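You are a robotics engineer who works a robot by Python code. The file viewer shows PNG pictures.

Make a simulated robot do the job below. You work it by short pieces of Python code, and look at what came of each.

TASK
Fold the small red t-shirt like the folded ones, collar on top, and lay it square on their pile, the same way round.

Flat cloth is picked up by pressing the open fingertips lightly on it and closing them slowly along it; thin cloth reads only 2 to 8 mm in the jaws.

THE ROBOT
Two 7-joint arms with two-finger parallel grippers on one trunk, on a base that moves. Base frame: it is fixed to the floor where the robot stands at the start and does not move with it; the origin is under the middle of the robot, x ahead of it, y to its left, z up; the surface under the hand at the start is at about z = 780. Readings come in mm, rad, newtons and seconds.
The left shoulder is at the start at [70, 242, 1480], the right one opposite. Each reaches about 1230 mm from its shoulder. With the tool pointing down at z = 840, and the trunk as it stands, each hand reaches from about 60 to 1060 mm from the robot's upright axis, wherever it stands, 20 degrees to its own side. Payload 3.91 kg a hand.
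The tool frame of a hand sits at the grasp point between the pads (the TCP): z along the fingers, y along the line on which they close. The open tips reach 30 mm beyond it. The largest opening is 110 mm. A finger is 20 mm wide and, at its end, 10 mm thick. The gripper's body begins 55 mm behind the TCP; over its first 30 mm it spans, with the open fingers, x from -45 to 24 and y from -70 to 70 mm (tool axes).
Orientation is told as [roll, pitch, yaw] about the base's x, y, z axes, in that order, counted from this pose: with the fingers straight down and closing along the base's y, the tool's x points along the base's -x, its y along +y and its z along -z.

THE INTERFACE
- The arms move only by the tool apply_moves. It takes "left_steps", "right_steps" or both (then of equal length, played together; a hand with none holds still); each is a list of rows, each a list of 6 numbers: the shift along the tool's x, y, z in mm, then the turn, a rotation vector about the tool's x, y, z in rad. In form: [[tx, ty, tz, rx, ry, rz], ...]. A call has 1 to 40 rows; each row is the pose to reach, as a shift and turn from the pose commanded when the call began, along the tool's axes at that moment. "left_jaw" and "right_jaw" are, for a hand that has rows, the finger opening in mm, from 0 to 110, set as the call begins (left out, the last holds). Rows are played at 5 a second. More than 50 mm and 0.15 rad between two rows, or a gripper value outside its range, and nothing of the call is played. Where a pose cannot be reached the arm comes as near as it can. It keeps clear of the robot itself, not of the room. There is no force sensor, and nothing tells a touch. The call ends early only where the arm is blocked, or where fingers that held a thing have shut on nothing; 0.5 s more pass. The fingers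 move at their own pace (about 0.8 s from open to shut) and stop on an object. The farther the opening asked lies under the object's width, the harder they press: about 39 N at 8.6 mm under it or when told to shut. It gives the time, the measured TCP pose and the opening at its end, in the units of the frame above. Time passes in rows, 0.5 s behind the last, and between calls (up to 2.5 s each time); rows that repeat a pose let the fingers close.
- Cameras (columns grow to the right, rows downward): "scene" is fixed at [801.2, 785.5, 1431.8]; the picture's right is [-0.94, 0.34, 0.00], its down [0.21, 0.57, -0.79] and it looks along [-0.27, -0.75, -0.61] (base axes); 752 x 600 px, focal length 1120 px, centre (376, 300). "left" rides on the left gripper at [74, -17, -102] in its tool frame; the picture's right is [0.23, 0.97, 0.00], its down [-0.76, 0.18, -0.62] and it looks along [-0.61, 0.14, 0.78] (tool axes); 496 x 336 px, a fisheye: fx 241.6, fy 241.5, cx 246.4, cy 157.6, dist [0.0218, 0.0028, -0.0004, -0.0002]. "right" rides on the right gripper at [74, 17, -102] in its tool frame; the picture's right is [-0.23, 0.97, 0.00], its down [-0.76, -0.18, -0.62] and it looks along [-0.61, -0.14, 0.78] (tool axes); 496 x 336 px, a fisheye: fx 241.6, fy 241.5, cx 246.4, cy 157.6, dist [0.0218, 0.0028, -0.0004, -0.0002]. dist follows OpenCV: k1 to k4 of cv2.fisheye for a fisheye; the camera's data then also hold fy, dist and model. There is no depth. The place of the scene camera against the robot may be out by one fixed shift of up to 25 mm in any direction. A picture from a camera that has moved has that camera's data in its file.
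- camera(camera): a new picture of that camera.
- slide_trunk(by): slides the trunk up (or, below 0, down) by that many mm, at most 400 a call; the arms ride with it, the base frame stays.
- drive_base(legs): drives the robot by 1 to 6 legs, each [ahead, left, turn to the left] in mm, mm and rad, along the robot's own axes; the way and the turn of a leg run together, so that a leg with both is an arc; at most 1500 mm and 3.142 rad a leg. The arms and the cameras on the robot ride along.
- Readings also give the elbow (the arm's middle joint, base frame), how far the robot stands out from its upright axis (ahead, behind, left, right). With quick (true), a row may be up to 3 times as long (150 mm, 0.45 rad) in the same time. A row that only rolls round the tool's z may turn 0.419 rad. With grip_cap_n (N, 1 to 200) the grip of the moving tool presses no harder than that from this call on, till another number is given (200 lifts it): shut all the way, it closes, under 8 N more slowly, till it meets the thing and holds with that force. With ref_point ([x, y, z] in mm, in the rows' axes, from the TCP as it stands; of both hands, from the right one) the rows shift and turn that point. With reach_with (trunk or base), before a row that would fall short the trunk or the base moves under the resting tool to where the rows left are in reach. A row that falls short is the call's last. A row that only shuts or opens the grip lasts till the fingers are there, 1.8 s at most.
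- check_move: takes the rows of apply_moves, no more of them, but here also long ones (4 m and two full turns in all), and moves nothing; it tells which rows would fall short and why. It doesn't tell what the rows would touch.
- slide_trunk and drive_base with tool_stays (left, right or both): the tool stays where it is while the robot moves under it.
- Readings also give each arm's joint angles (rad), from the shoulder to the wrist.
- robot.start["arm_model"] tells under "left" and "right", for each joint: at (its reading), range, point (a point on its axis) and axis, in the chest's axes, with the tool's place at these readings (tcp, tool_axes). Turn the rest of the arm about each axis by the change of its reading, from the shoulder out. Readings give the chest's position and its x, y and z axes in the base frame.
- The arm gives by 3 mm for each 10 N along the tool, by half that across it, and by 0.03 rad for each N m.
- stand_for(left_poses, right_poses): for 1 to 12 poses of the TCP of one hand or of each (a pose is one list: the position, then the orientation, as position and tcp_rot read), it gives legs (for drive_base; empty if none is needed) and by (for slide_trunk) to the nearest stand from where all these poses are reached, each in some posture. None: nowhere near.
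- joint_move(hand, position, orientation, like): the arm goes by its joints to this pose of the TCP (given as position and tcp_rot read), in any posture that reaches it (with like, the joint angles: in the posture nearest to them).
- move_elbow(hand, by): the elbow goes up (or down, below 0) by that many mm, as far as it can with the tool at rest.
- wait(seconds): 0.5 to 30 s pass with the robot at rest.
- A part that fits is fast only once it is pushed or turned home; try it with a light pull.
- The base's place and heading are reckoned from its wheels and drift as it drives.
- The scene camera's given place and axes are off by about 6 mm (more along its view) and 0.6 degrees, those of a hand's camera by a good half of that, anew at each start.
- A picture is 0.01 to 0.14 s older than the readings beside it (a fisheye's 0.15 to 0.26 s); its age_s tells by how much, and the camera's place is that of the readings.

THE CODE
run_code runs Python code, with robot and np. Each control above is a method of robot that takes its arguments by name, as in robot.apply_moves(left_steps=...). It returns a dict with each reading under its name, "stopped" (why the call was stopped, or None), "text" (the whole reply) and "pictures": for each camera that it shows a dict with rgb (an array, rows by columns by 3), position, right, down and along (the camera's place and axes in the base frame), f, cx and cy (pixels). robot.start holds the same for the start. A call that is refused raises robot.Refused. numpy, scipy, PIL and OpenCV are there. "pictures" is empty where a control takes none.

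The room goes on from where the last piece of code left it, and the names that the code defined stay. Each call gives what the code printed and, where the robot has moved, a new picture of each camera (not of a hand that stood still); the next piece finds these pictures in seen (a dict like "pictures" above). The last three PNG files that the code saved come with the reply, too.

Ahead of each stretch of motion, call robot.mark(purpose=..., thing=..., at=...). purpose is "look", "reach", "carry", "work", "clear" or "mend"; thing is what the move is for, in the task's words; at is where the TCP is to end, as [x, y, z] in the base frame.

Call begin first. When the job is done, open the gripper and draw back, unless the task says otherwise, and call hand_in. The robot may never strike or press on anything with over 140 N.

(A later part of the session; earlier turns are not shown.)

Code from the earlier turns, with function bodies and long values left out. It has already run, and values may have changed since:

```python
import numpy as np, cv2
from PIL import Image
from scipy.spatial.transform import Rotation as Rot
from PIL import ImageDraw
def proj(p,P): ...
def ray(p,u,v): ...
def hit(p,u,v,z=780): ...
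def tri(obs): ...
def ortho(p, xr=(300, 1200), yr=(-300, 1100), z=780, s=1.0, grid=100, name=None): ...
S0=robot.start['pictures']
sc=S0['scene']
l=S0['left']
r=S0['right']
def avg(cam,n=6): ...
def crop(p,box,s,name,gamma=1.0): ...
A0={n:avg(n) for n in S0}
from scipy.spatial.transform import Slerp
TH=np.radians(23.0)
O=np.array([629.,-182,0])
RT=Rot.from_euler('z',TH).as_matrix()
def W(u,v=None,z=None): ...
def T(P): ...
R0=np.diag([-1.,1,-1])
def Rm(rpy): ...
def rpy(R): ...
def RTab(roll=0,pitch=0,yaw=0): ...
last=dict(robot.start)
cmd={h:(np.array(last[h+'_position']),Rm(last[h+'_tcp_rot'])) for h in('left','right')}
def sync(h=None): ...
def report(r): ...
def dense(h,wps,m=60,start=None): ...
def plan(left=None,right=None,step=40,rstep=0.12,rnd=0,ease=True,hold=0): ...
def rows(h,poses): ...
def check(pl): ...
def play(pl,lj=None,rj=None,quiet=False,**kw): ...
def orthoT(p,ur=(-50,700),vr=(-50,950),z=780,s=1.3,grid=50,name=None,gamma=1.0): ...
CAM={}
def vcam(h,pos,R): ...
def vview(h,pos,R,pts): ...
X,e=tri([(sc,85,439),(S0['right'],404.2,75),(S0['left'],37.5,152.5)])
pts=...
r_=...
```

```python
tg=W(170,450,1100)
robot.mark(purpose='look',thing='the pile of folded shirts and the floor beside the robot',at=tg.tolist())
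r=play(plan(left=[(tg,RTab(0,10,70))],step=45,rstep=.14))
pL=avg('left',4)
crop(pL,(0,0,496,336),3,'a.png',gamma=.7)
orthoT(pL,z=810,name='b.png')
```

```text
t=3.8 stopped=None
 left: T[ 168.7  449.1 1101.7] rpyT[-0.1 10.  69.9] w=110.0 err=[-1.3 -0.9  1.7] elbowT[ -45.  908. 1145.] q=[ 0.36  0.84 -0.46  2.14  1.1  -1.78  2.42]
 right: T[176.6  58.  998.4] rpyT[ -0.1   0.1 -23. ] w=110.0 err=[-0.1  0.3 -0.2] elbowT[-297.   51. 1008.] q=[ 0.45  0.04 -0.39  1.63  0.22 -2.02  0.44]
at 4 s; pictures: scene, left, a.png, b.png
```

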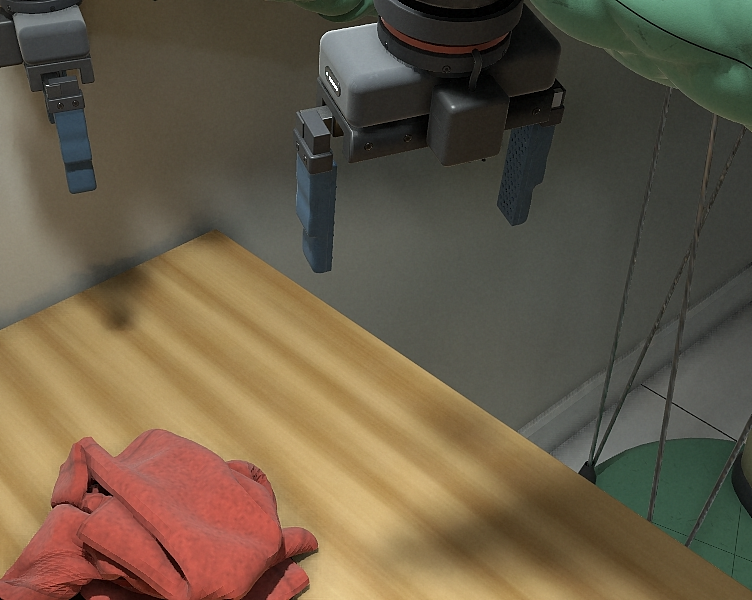

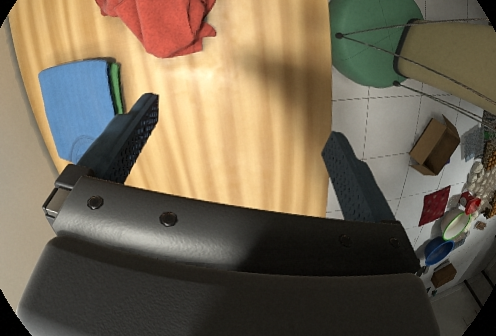

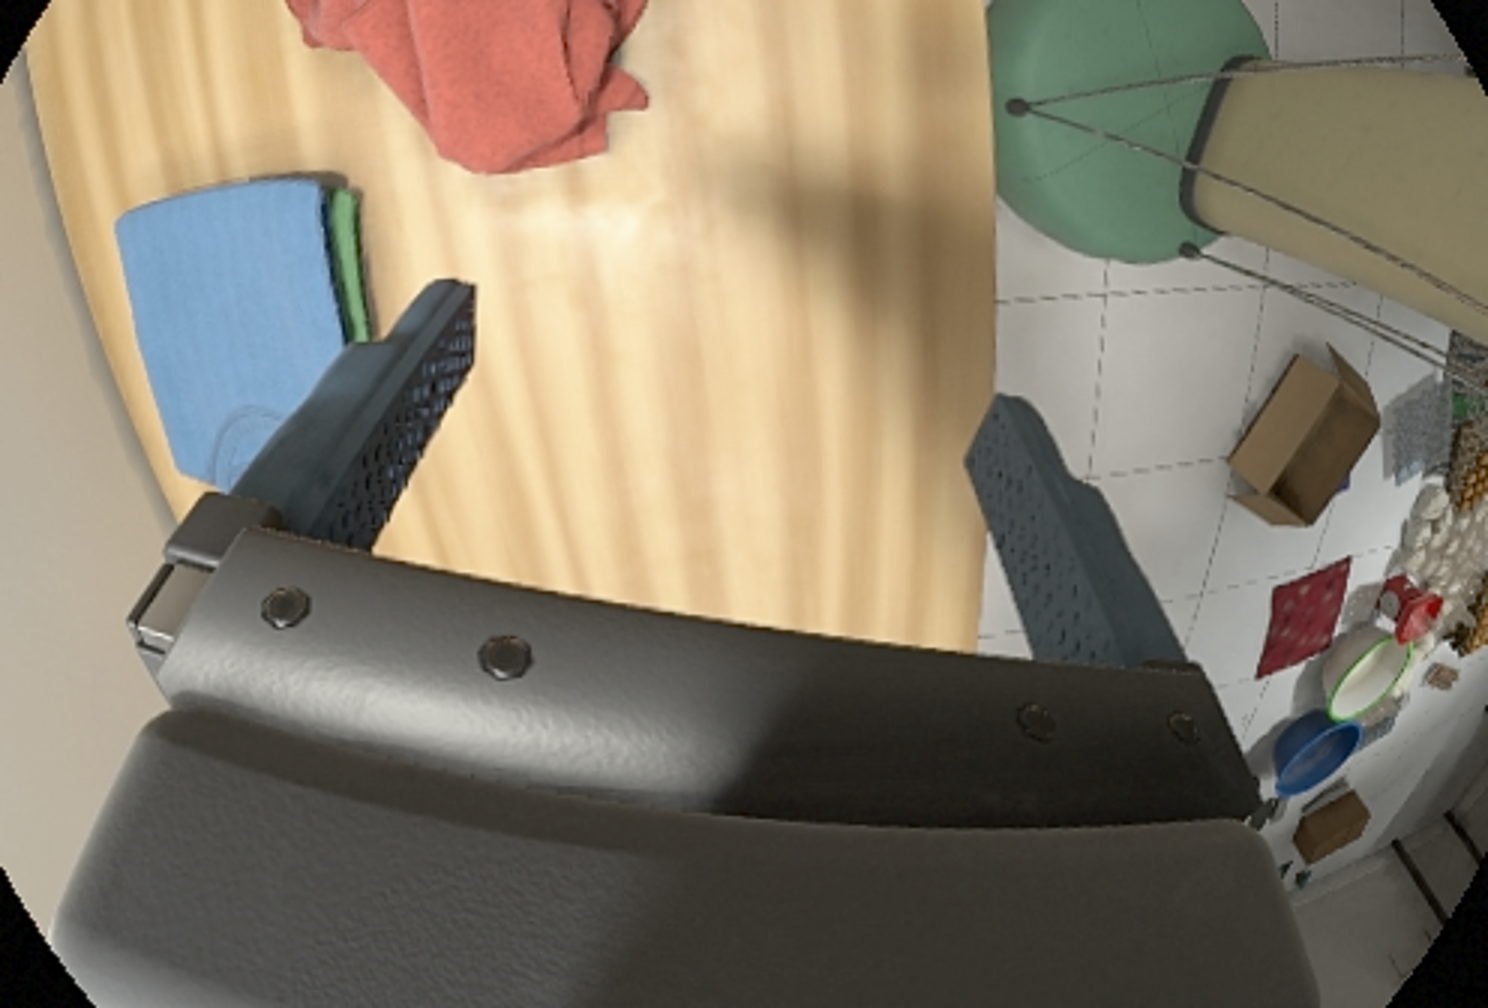

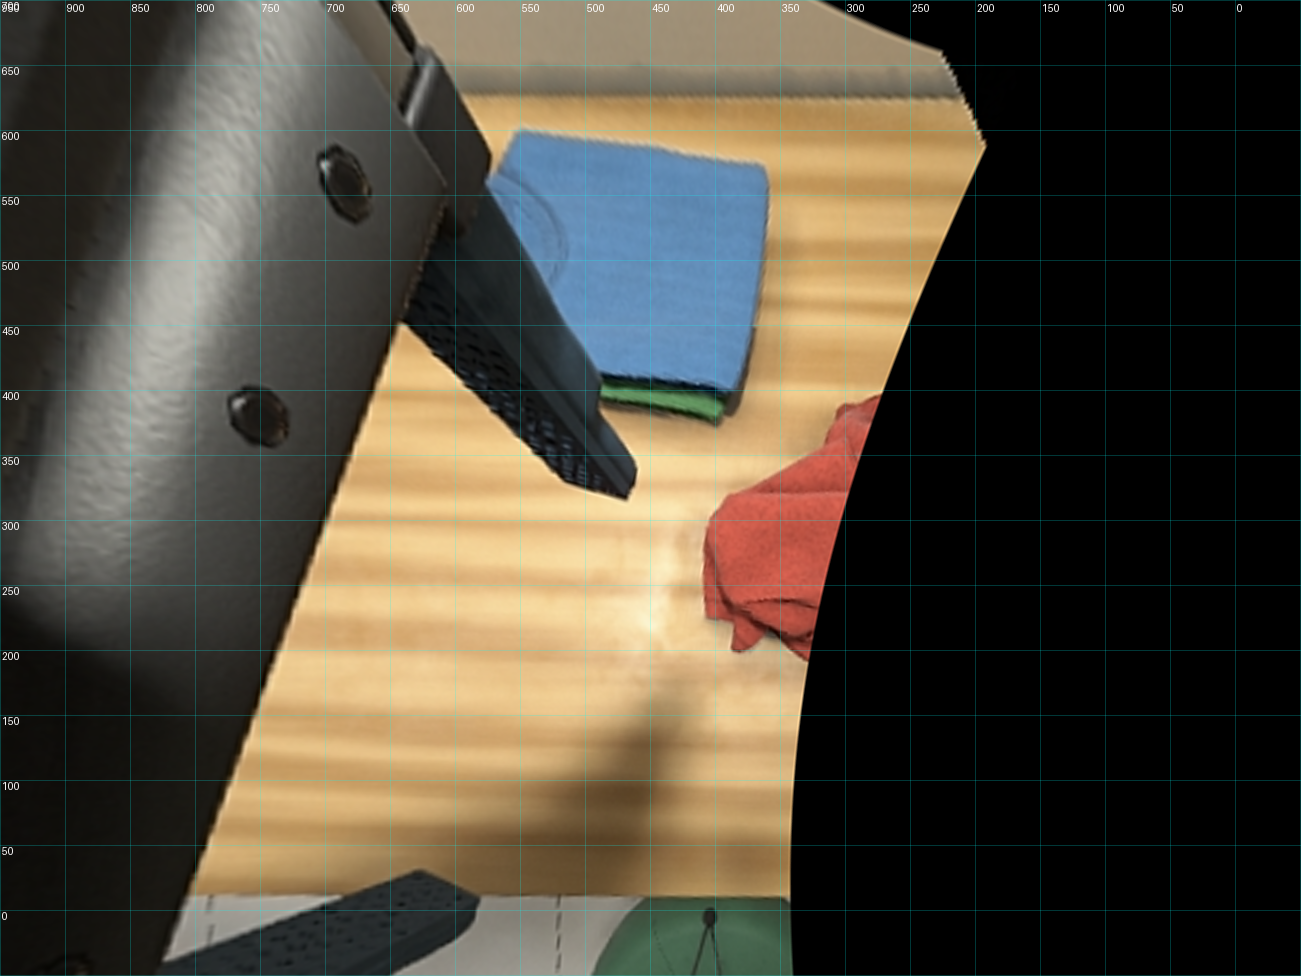

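```python
orthoT(pL,ur=(-1500,100),vr=(0,1600),z=0,s=.5,grid=200,name='a.png')
print('box',[np.round(T(hit(pL,u,v,0))) for u,v in[(410,154),(432,118),(425,172)]])
crop(pL,(25,45,145,175),7,'b.png')
for a,b in [((110.5,61),(470.5,152)),((110.5,61),(481,76)),((40,72),(474,151))]:
    X,e=tri([(pL,*a),(S0['right'],*b)]);print(T(X),e)
```

```text
box [array([-918., 1197.,    0.]), array([-1063.,   941.,     0.]), array([-1119.,  1380.,     0.])]
[420.949726   342.0620012  852.36325761] [66.860874264746, 66.86087426474595]
[394.97037167 388.67828002 804.47148549] [1.4094067455277166, 1.4094067455277208]
[565.11777151 360.59225902 810.41031998] [1.0318504669014898, 1.0318504669016102]
at 4 s; pictures: a.png, b.png
```

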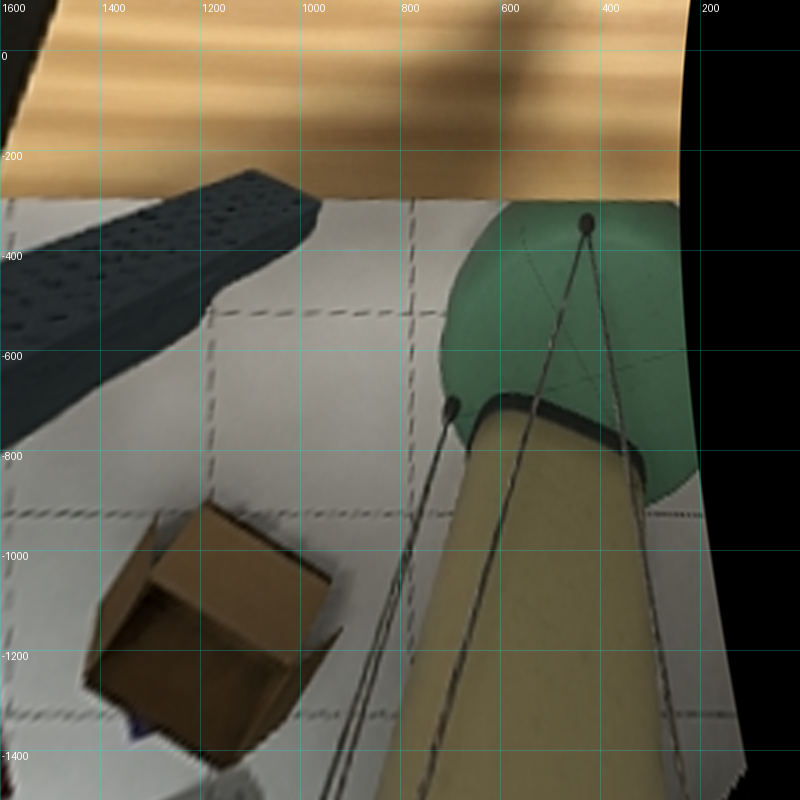

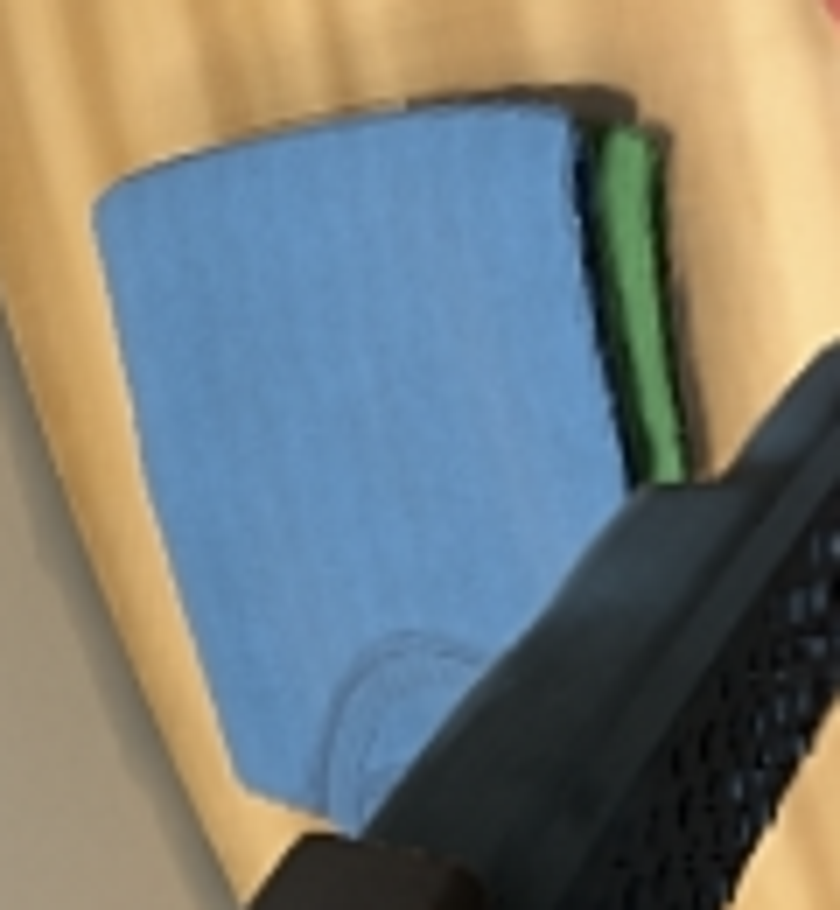

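```python
d=RT@np.array([10,260,0.])
robot.mark(purpose='reach',thing='the small red t-shirt',at=(cmd['right'][0]+d).tolist())
r=robot.drive_base(legs=[[float(d[0]),float(d[1]),0]])
for k,v in r.items():
    if k not in('pictures','text'): last[k]=v
sync();report(r);print(last['robot x, y, heading'],last['chest position'])
P1={n:avg(n,5) for n in S0}
crop(P1['right'],(100,0,400,200),5,'a.png')
orthoT(P1['right'],ur=(150,650),vr=(100,650),z=815,s=2.2,name='b.png')
orthoT(P1['left'],z=780,name='c.png')
```

```text
t=6.5 stopped=None
 left: T[ 178.8  708.1 1101.3] rpyT[-0.1 10.1 69.9] w=110.0 err=[0. 0. 0.] elbowT[ -35. 1165. 1145.] q=[ 0.36  0.85 -0.46  2.14  1.1  -1.78  2.42]
 right: T[187.3 316.7 999.1] rpyT[ -0.2   0.1 -23. ] w=110.0 err=[0. 0. 0.] elbowT[-286.  308. 1008.] q=[ 0.45  0.04 -0.39  1.63  0.22 -2.02  0.44]
[-93.1, 241.6, -0.002] [-79.8, 246.2, 1479.6]
at 6 s; pictures: scene, right, left, a.png, b.png, c.png
```

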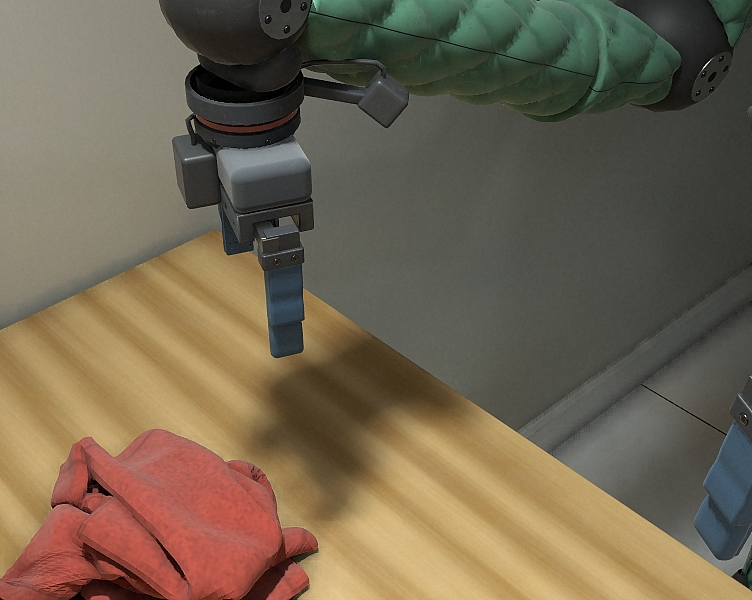

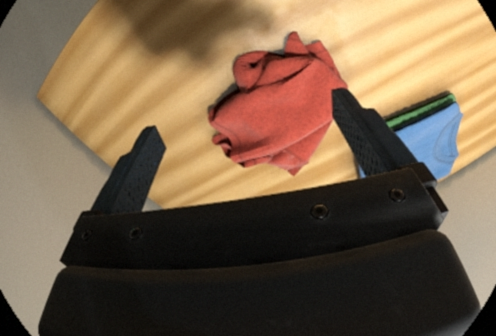

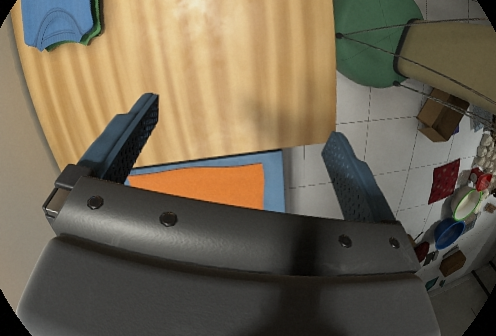

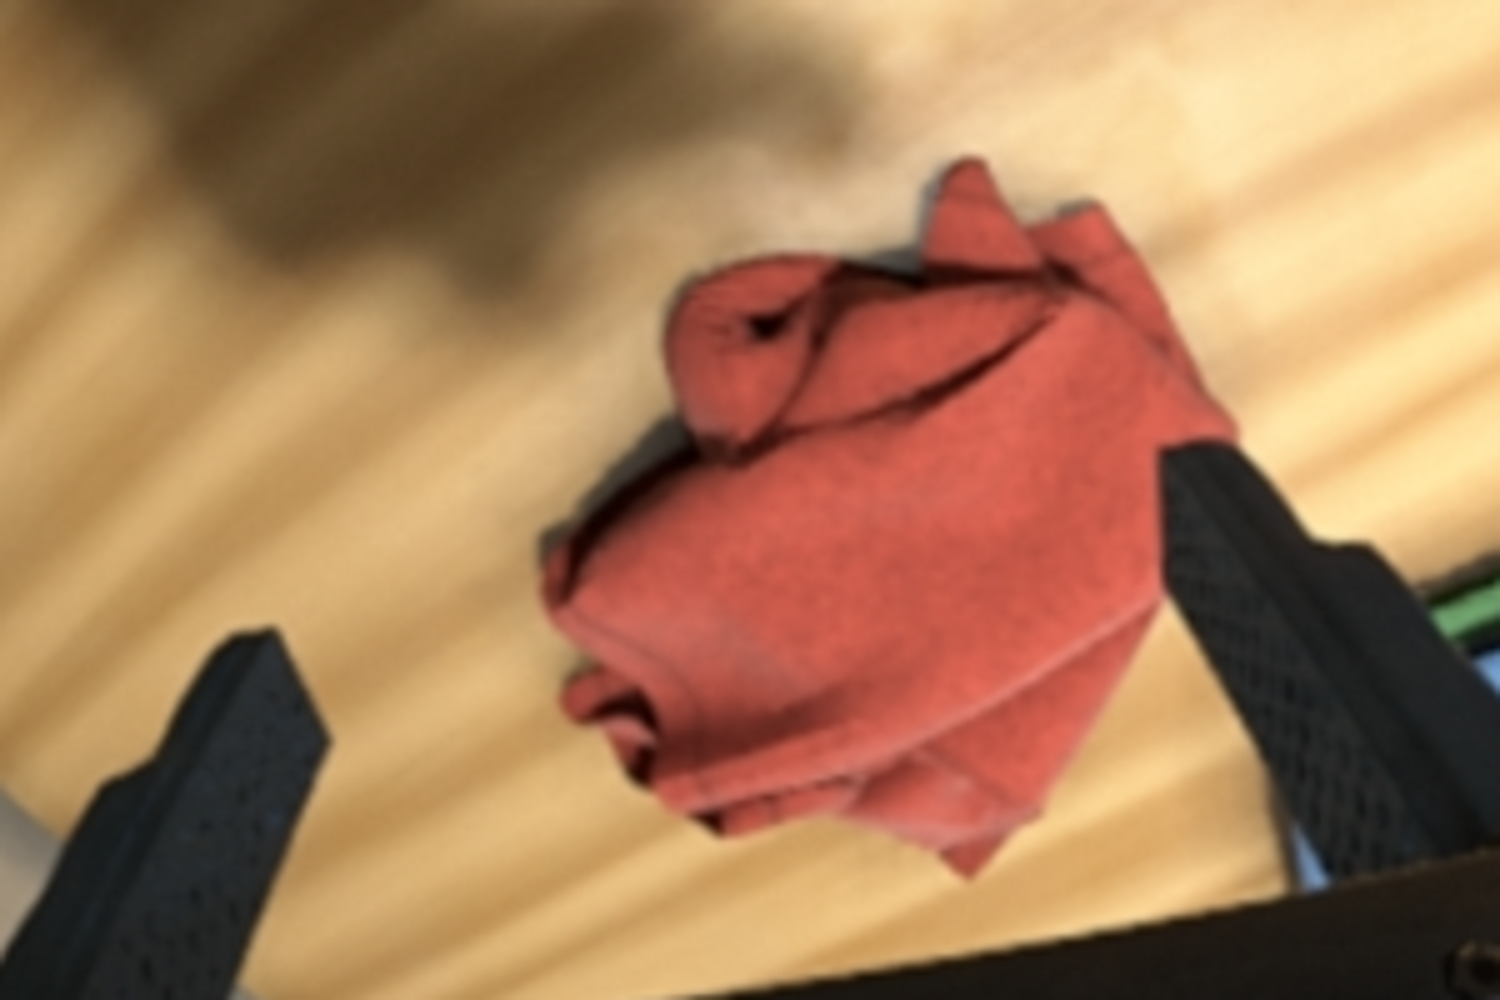

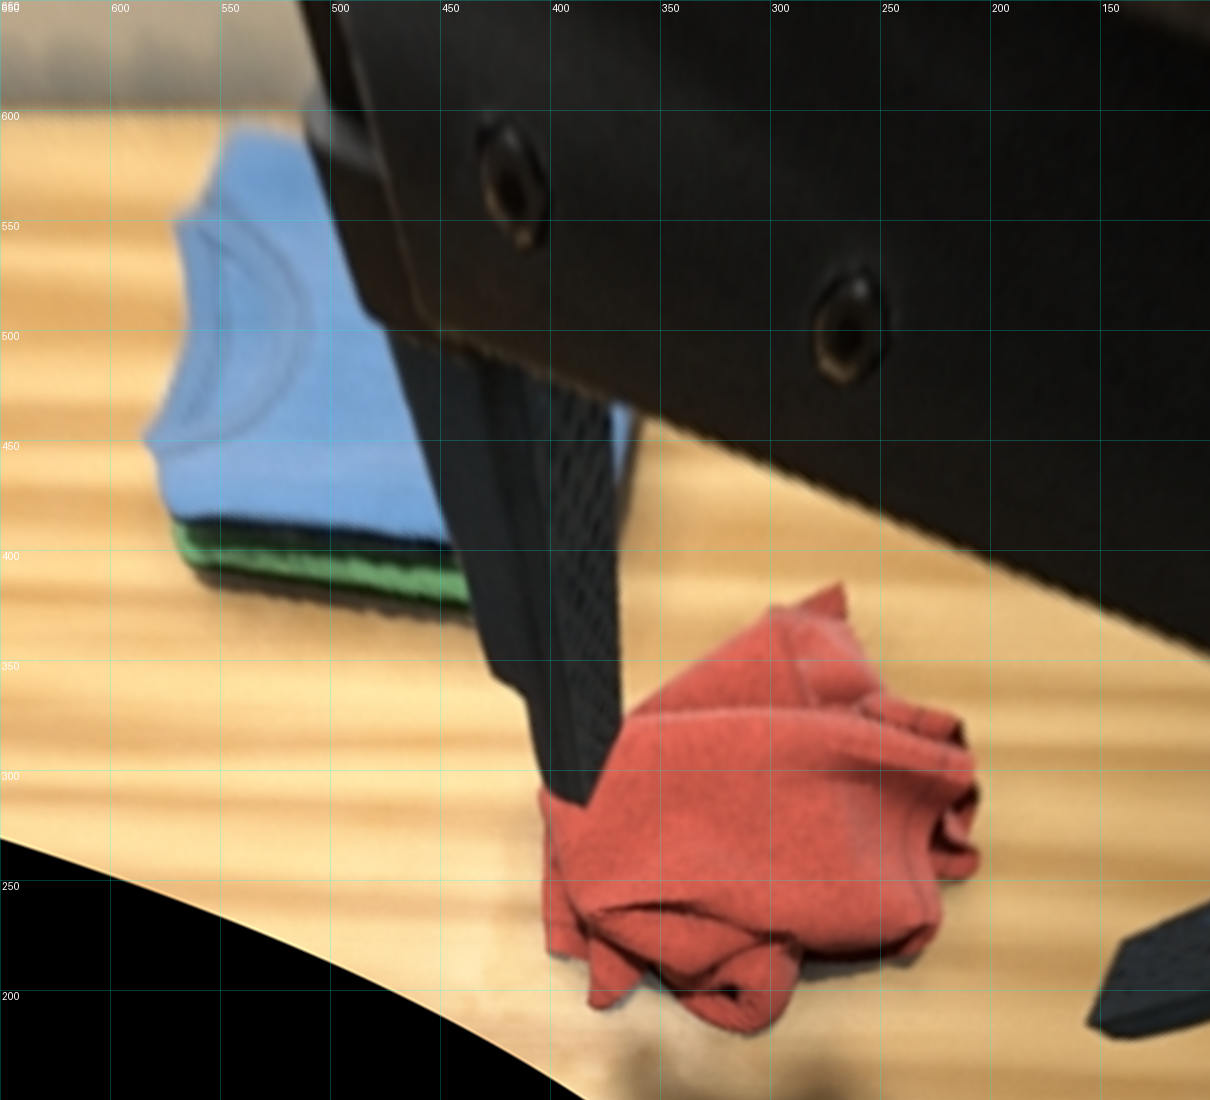

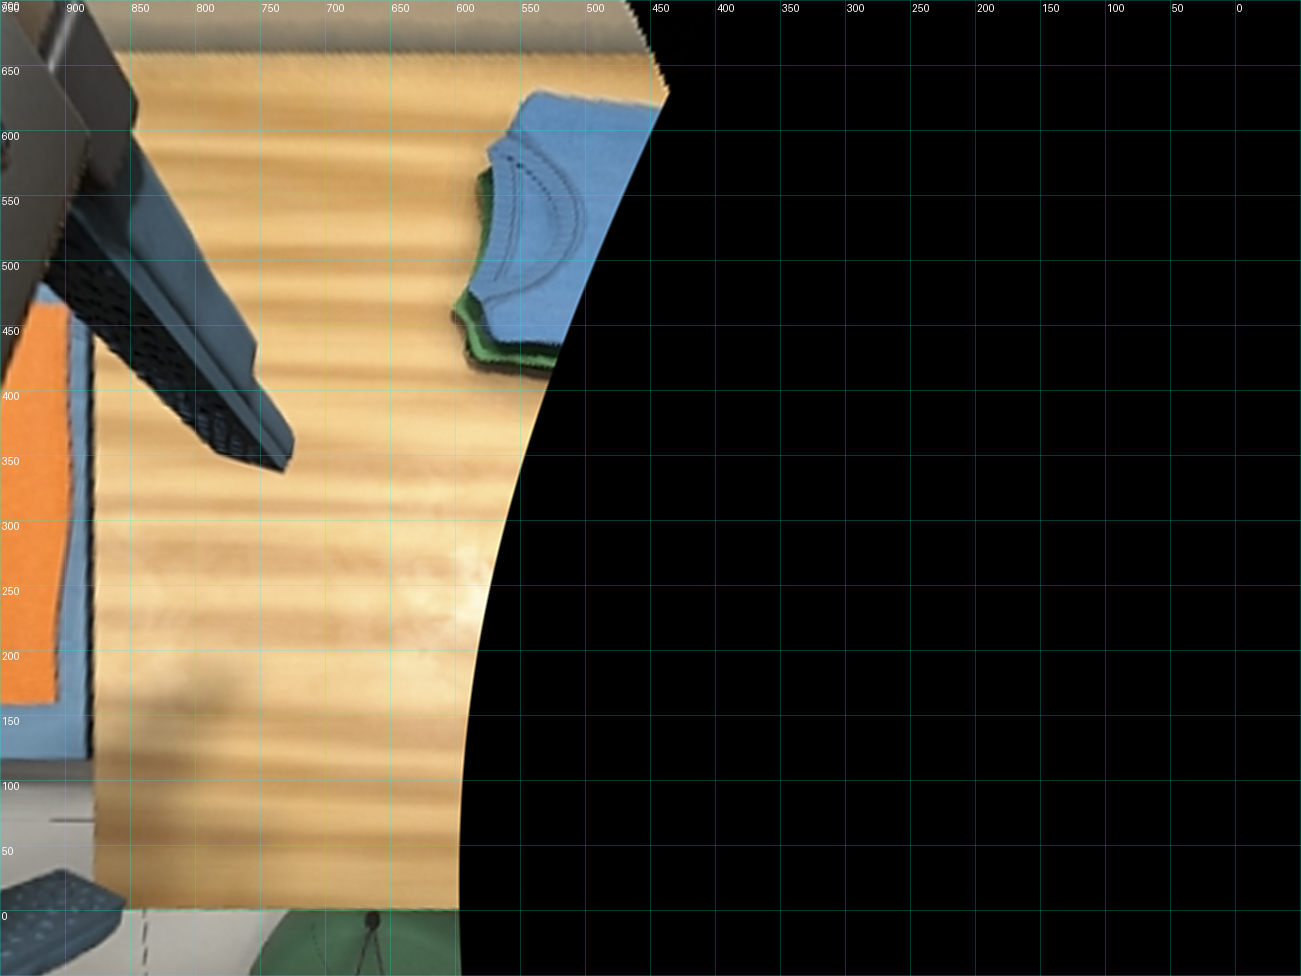

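```python
def fingerpts(pos,R,w):
    out=[]
    for s in(1,-1):
        for x,y in[(10,0),(-10,0),(-10,10),(10,10)]:
            out.append(pos+R@np.array([x,s*(w/2+y),30]))
    return np.array(out)
def overlay(p,box,s,pts,name=None,gamma=1.0,labels=None):
    I=crop(p,box,s,None,gamma);D=ImageDraw.Draw(I)
    for i,(u,v) in enumerate(proj(p,np.array(pts))):
        x=(u+.5-box[0])*s;y=(v+.5-box[1])*s
        D.ellipse([x-3,y-3,x+3,y+3],outline=(0,255,0))
        if labels:D.text((x+5,y),str(labels[i]),fill=(255,255,0))
    if name:I.save(name)
    return I
def hcat(ims,name):
    H=max(i.height for i in ims);Wd=sum(i.width for i in ims);I=Image.new('RGB',(Wd,H));x=0
    for i in ims:I.paste(i,(x,0));x+=i.width
    I.save(name);return I
a=overlay(A0['scene'],(45,140,125,220),7,fingerpts(np.array(robot.start['right_position']),Rm(robot.start['right_tcp_rot']),110))
b=overlay(P1['scene'],(245,300,325,380),7,fingerpts(*cmd['right'],110))
hcat([a,b],'a.png')
a=overlay(P1['right'],(125,110,185,170),8,fingerpts(*cmd['right'],110),gamma=.6)
b=overlay(P1['right'],(315,75,375,135),8,fingerpts(*cmd['right'],110),gamma=.6)
c=overlay(P1['left'],(120,80,180,140),8,fingerpts(*cmd['left'],110),gamma=.6)
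d=overlay(P1['left'],(305,115,365,175),8,fingerpts(*cmd['left'],110),gamma=.6)
hcat([a,b,c,d],'b.png')
X,e=tri([(P1['right'],233,160),(S0['right'],404,75),(S0['left'],37.5,152.5)]);print('hem corner',T(X),e)
X,e=tri([(P1['right'],233,160),(S0['right'],404,75)]);print('hem corner',T(X),e)
a=crop(A0['right'],(355,20,455,115),8,None);b=crop(P1['right'],(195,90,295,185),8,None);hcat([a,b],'c.png')
print(proj(sc,X))
```

```text
hem corner [292.11985803 219.34600072 836.21903239] [2.92084885627429, 2.2446346090489775, 0.6996481687731]
hem corner [291.51363897 219.32019379 836.53630778] [2.5725550221135203, 2.5725550221135633]
[ 68.77782366 433.68878516]
at 6 s; pictures: a.png, b.png, c.png
```

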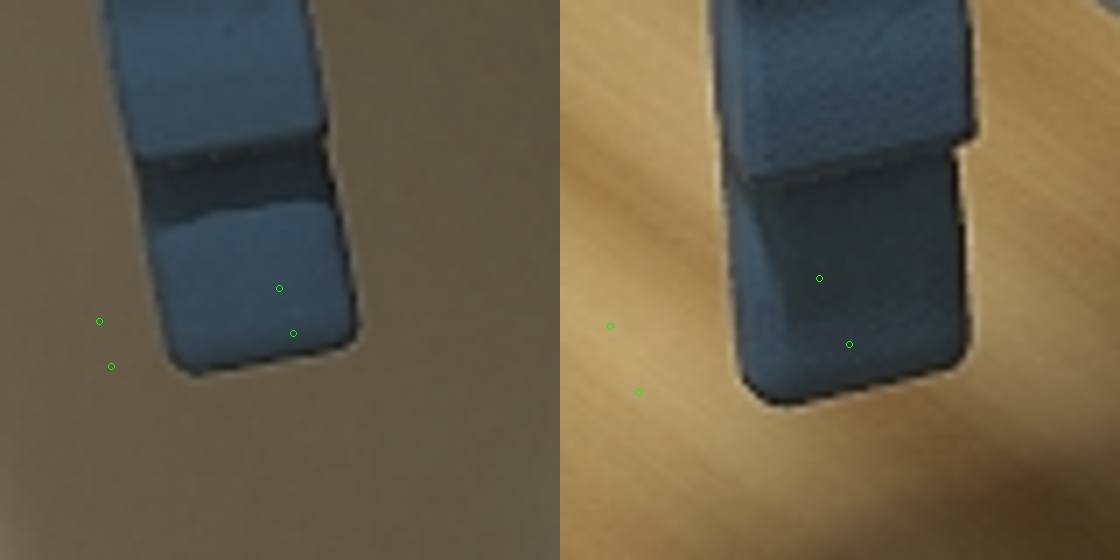

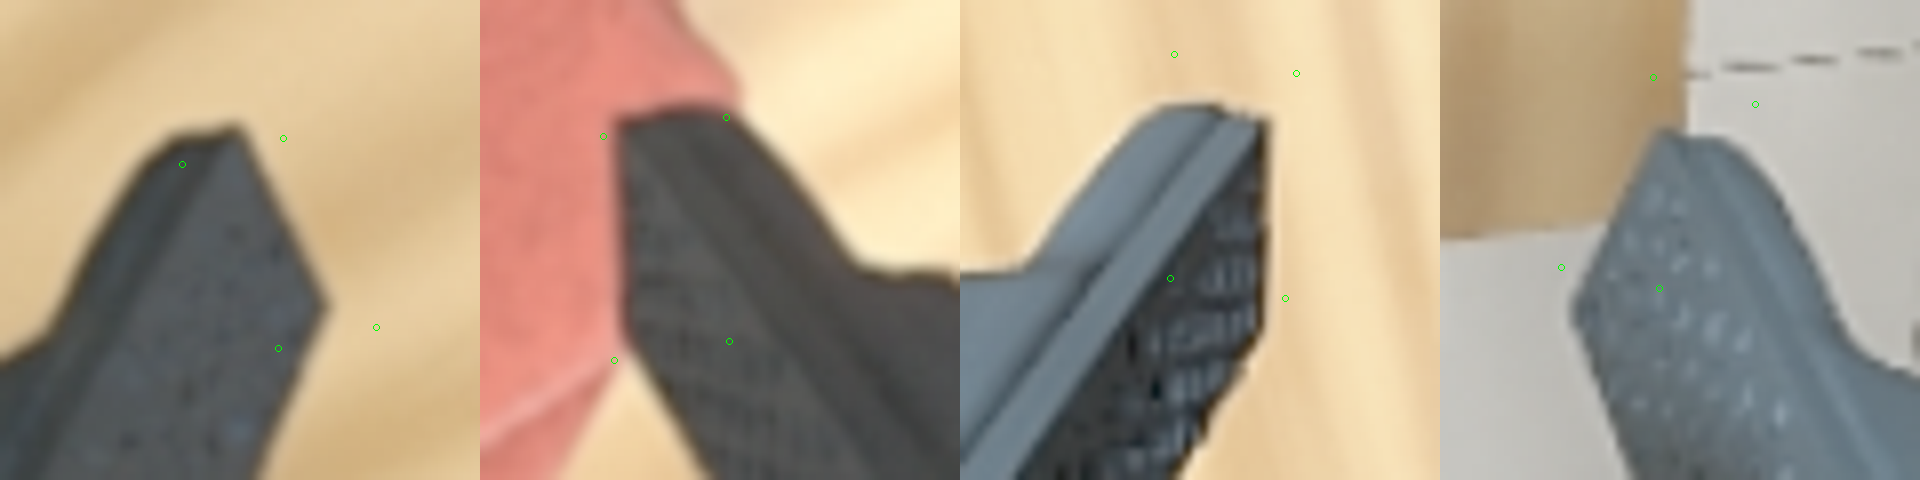

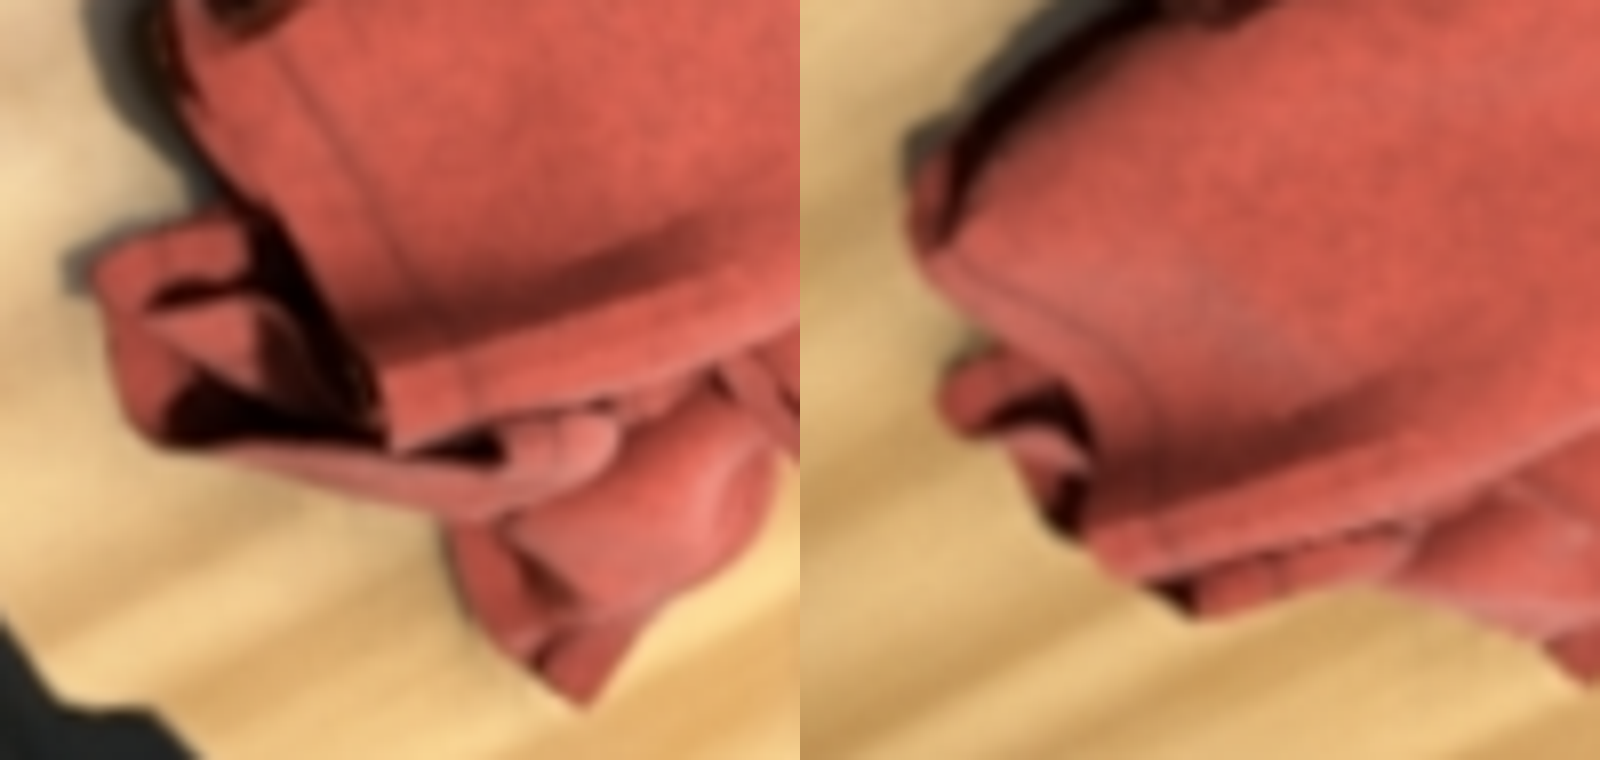

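```python
from scipy.optimize import least_squares
def toolpose(p,h):
    M=np.stack([p['right'],p['down'],p['along']],1);M0=np.stack([CAM[h][k] for k in('right','down','along')],1)
    R=Rot.from_matrix(M@np.linalg.inv(M0)).as_matrix();return p['position']-R@CAM[h]['position'],R
def corr(p,h,x,odo=None):
    q=dict(p);i={'left':0,'right':6,'scene':12}[h]
    if h=='scene': R=np.eye(3)
    else: R=toolpose(p,h)[1]
    dR=R@Rot.from_rotvec(x[i+3:i+6]).as_matrix()@R.T
    q['position']=p['position']+R@x[i:i+3]
    for k in('right','down','along'):q[k]=dR@p[k]
    if odo is not None: # pictures before the drive -> present frame
        Q=Rot.from_euler('z',odo[2]).as_matrix();q['position']=Q@q['position']+np.r_[odo[:2],0]
        for k in('right','down','along'):q[k]=Q@q[k]
    return q
V={'s':(sc,'scene',0),'r0':(S0['right'],'right',1),'l0':(S0['left'],'left',1),'l1':(pL,'left',1),'r2':(P1['right'],'right',0),'l2':(P1['left'],'left',0)}
known=[]
for v,h,L in[('r2','right',[((10,-55),(154.25,125.1)),((-10,-55),(165.5,147.6)),((10,55),(331.25,89.5)),((-10,55),(332.25,116.4))]),('l2','left',[((10,-55),(158.25,94.5)),((-10,-55),(157.5,120.5)),((10,55),(332,130.75)),((-10,55),(320.75,153.5))])]:
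    p0,R=toolpose(V[v][0],h)
    for (a,b),uv in L: known.append((v,p0+R@np.array([a,b,30]),uv,0,1.0))
for v,L,o in[('r0',[((-10,63),(69.1,193.5)),((10,63),(95.9,189))],1),('r2',[((-10,63),(273.8,358.4)),((10,63),(303.4,351.2))],0)]:
    p0,R=toolpose(V[v][0],'right')
    for (a,b),uv in L: known.append(('s',p0+R@np.array([a,b,30]),uv,o,2.0))
p0,R=toolpose(pL,'left')
known+=[('s',p0+R@np.array([-10,-55,30]),(331,271),1,2.5),('s',p0+R@np.array([-10,55,30]),(512,225),1,2.5),('s',p0+R@np.array([10,55,30]),(498,213),1,3)]
ties={'hem':[('r0',404,75.5),('r2',236.5,162.5),('l0',37.5,153),('s',89,437)],
'tipA':[('r0',427.6,108.25),('r2',293.5,175.5)],
'tipB':[('r2',294,31),('l0',82.5,82.5),('l1',215.5,33.5),('s',317.5,549)],
'tipC':[('r2',318.5,40),('l0',97.5,93.3),('l1',202,49.5),('s',309,584)],
'pNR':[('l1',106.5,61.5),('r0',481,76)],'pFR':[('l1',38.5,73.5),('r0',474,151)]}
def edgepts(p,a,b,n=5,w=6):
    a=np.array(a,float);b=np.array(b,float);d=(b-a)/np.linalg.norm(b-a);nn=np.array([-d[1],d[0]]);out=[]
    im=p['rgb'].astype(np.float32);f=im[...,0]-im[...,2]
    for t in np.linspace(0,1,n):
        c=a+(b-a)*t;s=np.arange(-w,w+.01,.25)
        pr=np.mean([cv2.remap(f,(c[0]+k*d[0]+s*nn[0]).astype(np.float32)[None],(c[1]+k*d[1]+s*nn[1]).astype(np.float32)[None],cv2.INTER_CUBIC)[0] for k in(-1,0,1)],0)
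        g=np.abs(np.gradient(pr));out.append(c+s[np.argmax(g)]*nn)
    return out
edges=[('s','front',edgepts(sc,(230,240),(570,468))),('s','right',edgepts(sc,(10,324),(205,235))),
('l1','front',edgepts(pL,(330,10),(331,120))),('l1','front',edgepts(pL,(328,175),(326,210),2)),('l2','front',edgepts(P1['left'],(334,10),(336,120))),
('r0','right',edgepts(S0['right'],(140,6),(288,183))),('r2','right',edgepts(P1['right'],(45,105),(105,167),3)),('r2','front',edgepts(P1['right'],(42,88),(95,5),3)),
('l1','back',edgepts(pL,(12,35),(50,160),4,9)),('l2','back',edgepts(P1['left'],(14,35),(52,160),4,9)),('l0','back',edgepts(S0['left'],(300,222),(340,219),1))][:-1]
names=list(ties)
def views(x): return {k:corr(p,h,x,x[18:21] if o else None) for k,(p,h,o) in V.items()}
def res(x,full=False):
    vs=views(x);r=[];Q=Rot.from_euler('z',x[20]).as_matrix()
    for v,P,uv,o,sg in known:
        if o:P=Q@P+np.r_[x[18:20],0]
        r+=list((proj(vs[v],P)-uv)/sg)
    for i,n in enumerate(names):
        P=x[26+3*i:29+3*i]
        for v,u,w in ties[n]: r+=list((proj(vs[v],P)-(u,w))/(3 if v=='s' else 1.2))
    c,s=np.cos(x[22]),np.sin(x[22])
    for v,e,pts in edges:
        for u,w in pts:
            t=T(hit(vs[v],u,w,x[21]));uu=c*t[0]+s*t[1];vv=-s*t[0]+c*t[1]
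            r.append({'front':(uu-x[23])/1.5,'right':(vv-x[24])/2.5,'back':(uu-x[25])/5}[e])
    sg=np.array([3]*3+[.006]*3+[3]*3+[.006]*3+[14]*3+[.01]*3+[3,3,.004])
    r+=list(x[:21]/sg)+[(x[21]-780)/5]
    return np.array(r)
x0=np.r_[np.zeros(21),780,0,0,0,660,np.concatenate([tri([(V[v][0],u,w) for v,u,w in ties[n]])[0] for n in names])]
sol=least_squares(res,x0,loss='soft_l1');XC=sol.x
np.set_printoptions(suppress=True,precision=3,linewidth=160)
print(XC[:26]);print(np.round(res(XC),1))
for i,n in enumerate(names):print(n,T(XC[26+3*i:29+3*i]))
VS=views(XC)
def C(p,h): return corr(p,h,XC)
def snap(h,n=4): return C(avg(h,n),h)
```

```text
[  0.325  -0.254   4.592   0.003  -0.001  -0.     -4.023   0.214   3.838  -0.     -0.001  -0.005  12.789 -10.457  -2.609  -0.001  -0.002  -0.008   0.511
  -0.535  -0.    778.453  -0.005  -0.79  -13.547 651.708]
[ 0.4 -0.6  1.2  1.4 -0.7 -1.4 -0.4  1.   0.4 -0.6  0.1  1.8  0.1 -0.9 -0.5  0.2  0.7 -0.   0.3 -0.2 -0.3 -0.5 -0.  -0.5  0.9  0.5 -0.2  1.1 -0.8 -2.5  0.7
 -1.6 -3.  -0.  -0.1  0.8 -3.6  1.2  0.   0.  -0.  -0.  -0.1 -0.1 -0.1 -0.1 -0.1  0.3 -0.2 -0.   0.5 -0.2 -0.8 -0.4 -0.2 -0.4 -0.2  0.5  0.9  0.1  0.1  0.8
  0.1  0.   0.   0.1  0.3 -0.1  0.1 -0.  -0.  -0.2 -0.2 -0.3  0.2  0.2 -0.4  0.4  0.4 -0.5  0.4  0.9 -1.   0.3 -0.3 -0.4 -0.2  0.4  0.1 -0.2  0.2 -0.1 -0.2
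  0.4  0.3 -0.2 -0.2  0.2 -0.4  0.8  1.  -7.  -4.2 -5.3  0.6  0.7  0.6  0.1 -0.1  1.5  0.5 -0.2 -0.1 -1.3  0.1  1.3 -0.1 -0.2 -0.9  0.9 -0.7 -0.2 -0.1 -0.2
 -0.8  0.2 -0.2 -0.  -0.3]
hem [294.565 218.803 836.382]
tipA [404.381 262.741 795.076]
tipB [202.988 382.253 779.648]
tipC [230.081 404.526 781.664]
pNR [400.137 386.94  802.187]
pFR [570.473 361.266 806.81 ]
at 6 s; pictures: none, as the robot has not moved
```

```python
r0,r2,s_=VS['r0'],VS['r2'],VS['s']
def f0(x,y):return (r0,355+x/8-.5,20+y/8-.5)
def f2(x,y):return (r2,195+(x-800)/8-.5,90+y/8-.5)
def fs(x,y):return (s_,x/4-.5,400+y/4-.5)
F={'corner':[f0(392,450),f2(1125,582),fs(325,170)],'corner2':[f0(392,450),f2(1125,582)],'ridge':[f0(385,372),f2(1088,532),fs(362,150)],'stitch ridge':[f0(462,365),f2(1160,522),fs(385,178)],'stitch edge':[f0(478,420),f2(1175,565),fs(350,200)],
'tube stitch':[f0(545,440),f2(1275,572)],'tube end':[f0(505,440),f2(1195,600)],'bump':[f0(190,90),f2(925,260)],'low':[f0(95,265),f2(938,400)]}
pts=[]
for n,o in F.items():
    X,e=tri(o);pts.append(X);print(n,T(X),np.round(e,1))
# stitch line by epipolar match
from scipy.optimize import minimize_scalar
c2=np.array([(955,255),(1000,290),(1060,318),(1115,352),(1150,400),(1160,450),(1158,500)])
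c0=np.array([(275,45),(330,130),(375,220),(405,290),(440,340),(462,365)])
tt=np.linspace(0,len(c0)-1,200);cc=np.stack([np.interp(tt,np.arange(len(c0)),c0[:,i]) for i in(0,1)],1)
for a in c2:
    b=min((tri([f2(*a),f0(*c)]) for c in cc),key=lambda z:z[1][0]);print('stitch',T(b[0]),np.round(b[1],1))
overlay(s_,(20,410,180,560),8,pts,'a.png',labels=list(F),gamma=.75)
```

```text
corner [295.995 219.159 834.954] [2.9 1.9 2.7]
corner2 [299.947 218.461 830.812] [0.3 0.3]
ridge [285.195 220.52  833.896] [0.4 1.2 1.1]
stitch ridge [288.323 233.312 837.5  ] [1.  1.6 1.2]
stitch edge [296.613 232.293 838.732] [1.4 0.2 1.4]
tube stitch [309.271 244.336 836.722] [0. 0.]
tube end [300.782 233.107 843.983] [0.5 0.5]
bump [240.213 218.483 801.313] [1.3 1.3]
low [267.519 194.635 788.954] [1.1 1.1]
stitch [236.218 230.004 814.725] [0. 0.]
stitch [245.871 231.966 815.087] [0. 0.]
stitch [257.699 235.424 812.092] [0. 0.]
stitch [270.029 237.918 809.9  ] [0.1 0.1]
stitch [280.46  237.89  812.471] [0. 0.]
stitch [286.134 236.128 819.909] [0. 0.]
stitch [288.716 234.077 830.123] [0. 0.]
at 6 s; pictures: a.png
```

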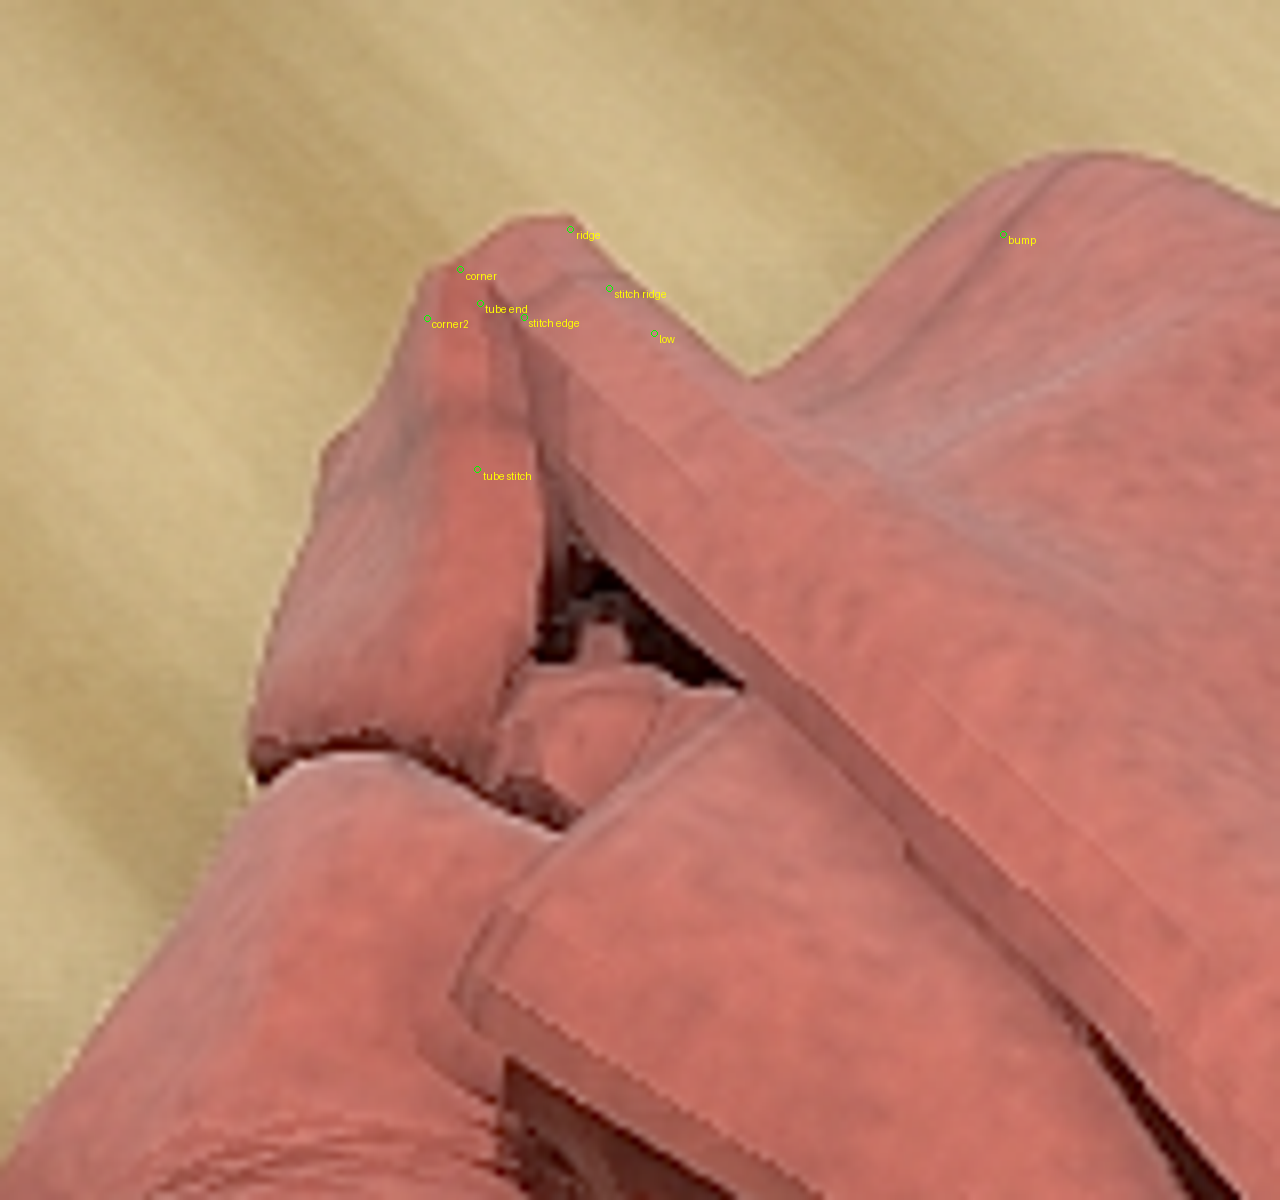

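```python
robot.mark(purpose='reach',thing='hem corner of the small red t-shirt',at=W(288,226,846).tolist())
pl=plan(right=[(W(286,226,905),RTab(0,0,-85))],step=40,rstep=.13)
check(pl)
r=play(pl,rj=40)
pr=snap('right',5);ps=snap('scene',2)
crop(pr,(130,20,370,200),6,'a.png',gamma=.8)
```

```text
10 rows: every row is in reach
t=9.6 stopped=None
 left: T[ 179.   706.5 1101.7] rpyT[-0.1 10.  69.9] w=110.0 err=[ 0.2 -1.6  0.4] elbowT[ -35. 1165. 1145.] q=[ 0.36  0.85 -0.46  2.14  1.1  -1.78  2.42]
 right: T[284.9 224.2 906.6] rpyT[  0.3   0.1 -85. ] w=39.9 err=[-1.1 -1.8  1.6] elbowT[-205.  356. 1049.] q=[ 0.57 -0.12 -0.09  1.18 -0.05 -1.74  1.21]
at 10 s; pictures: scene, right, a.png
```

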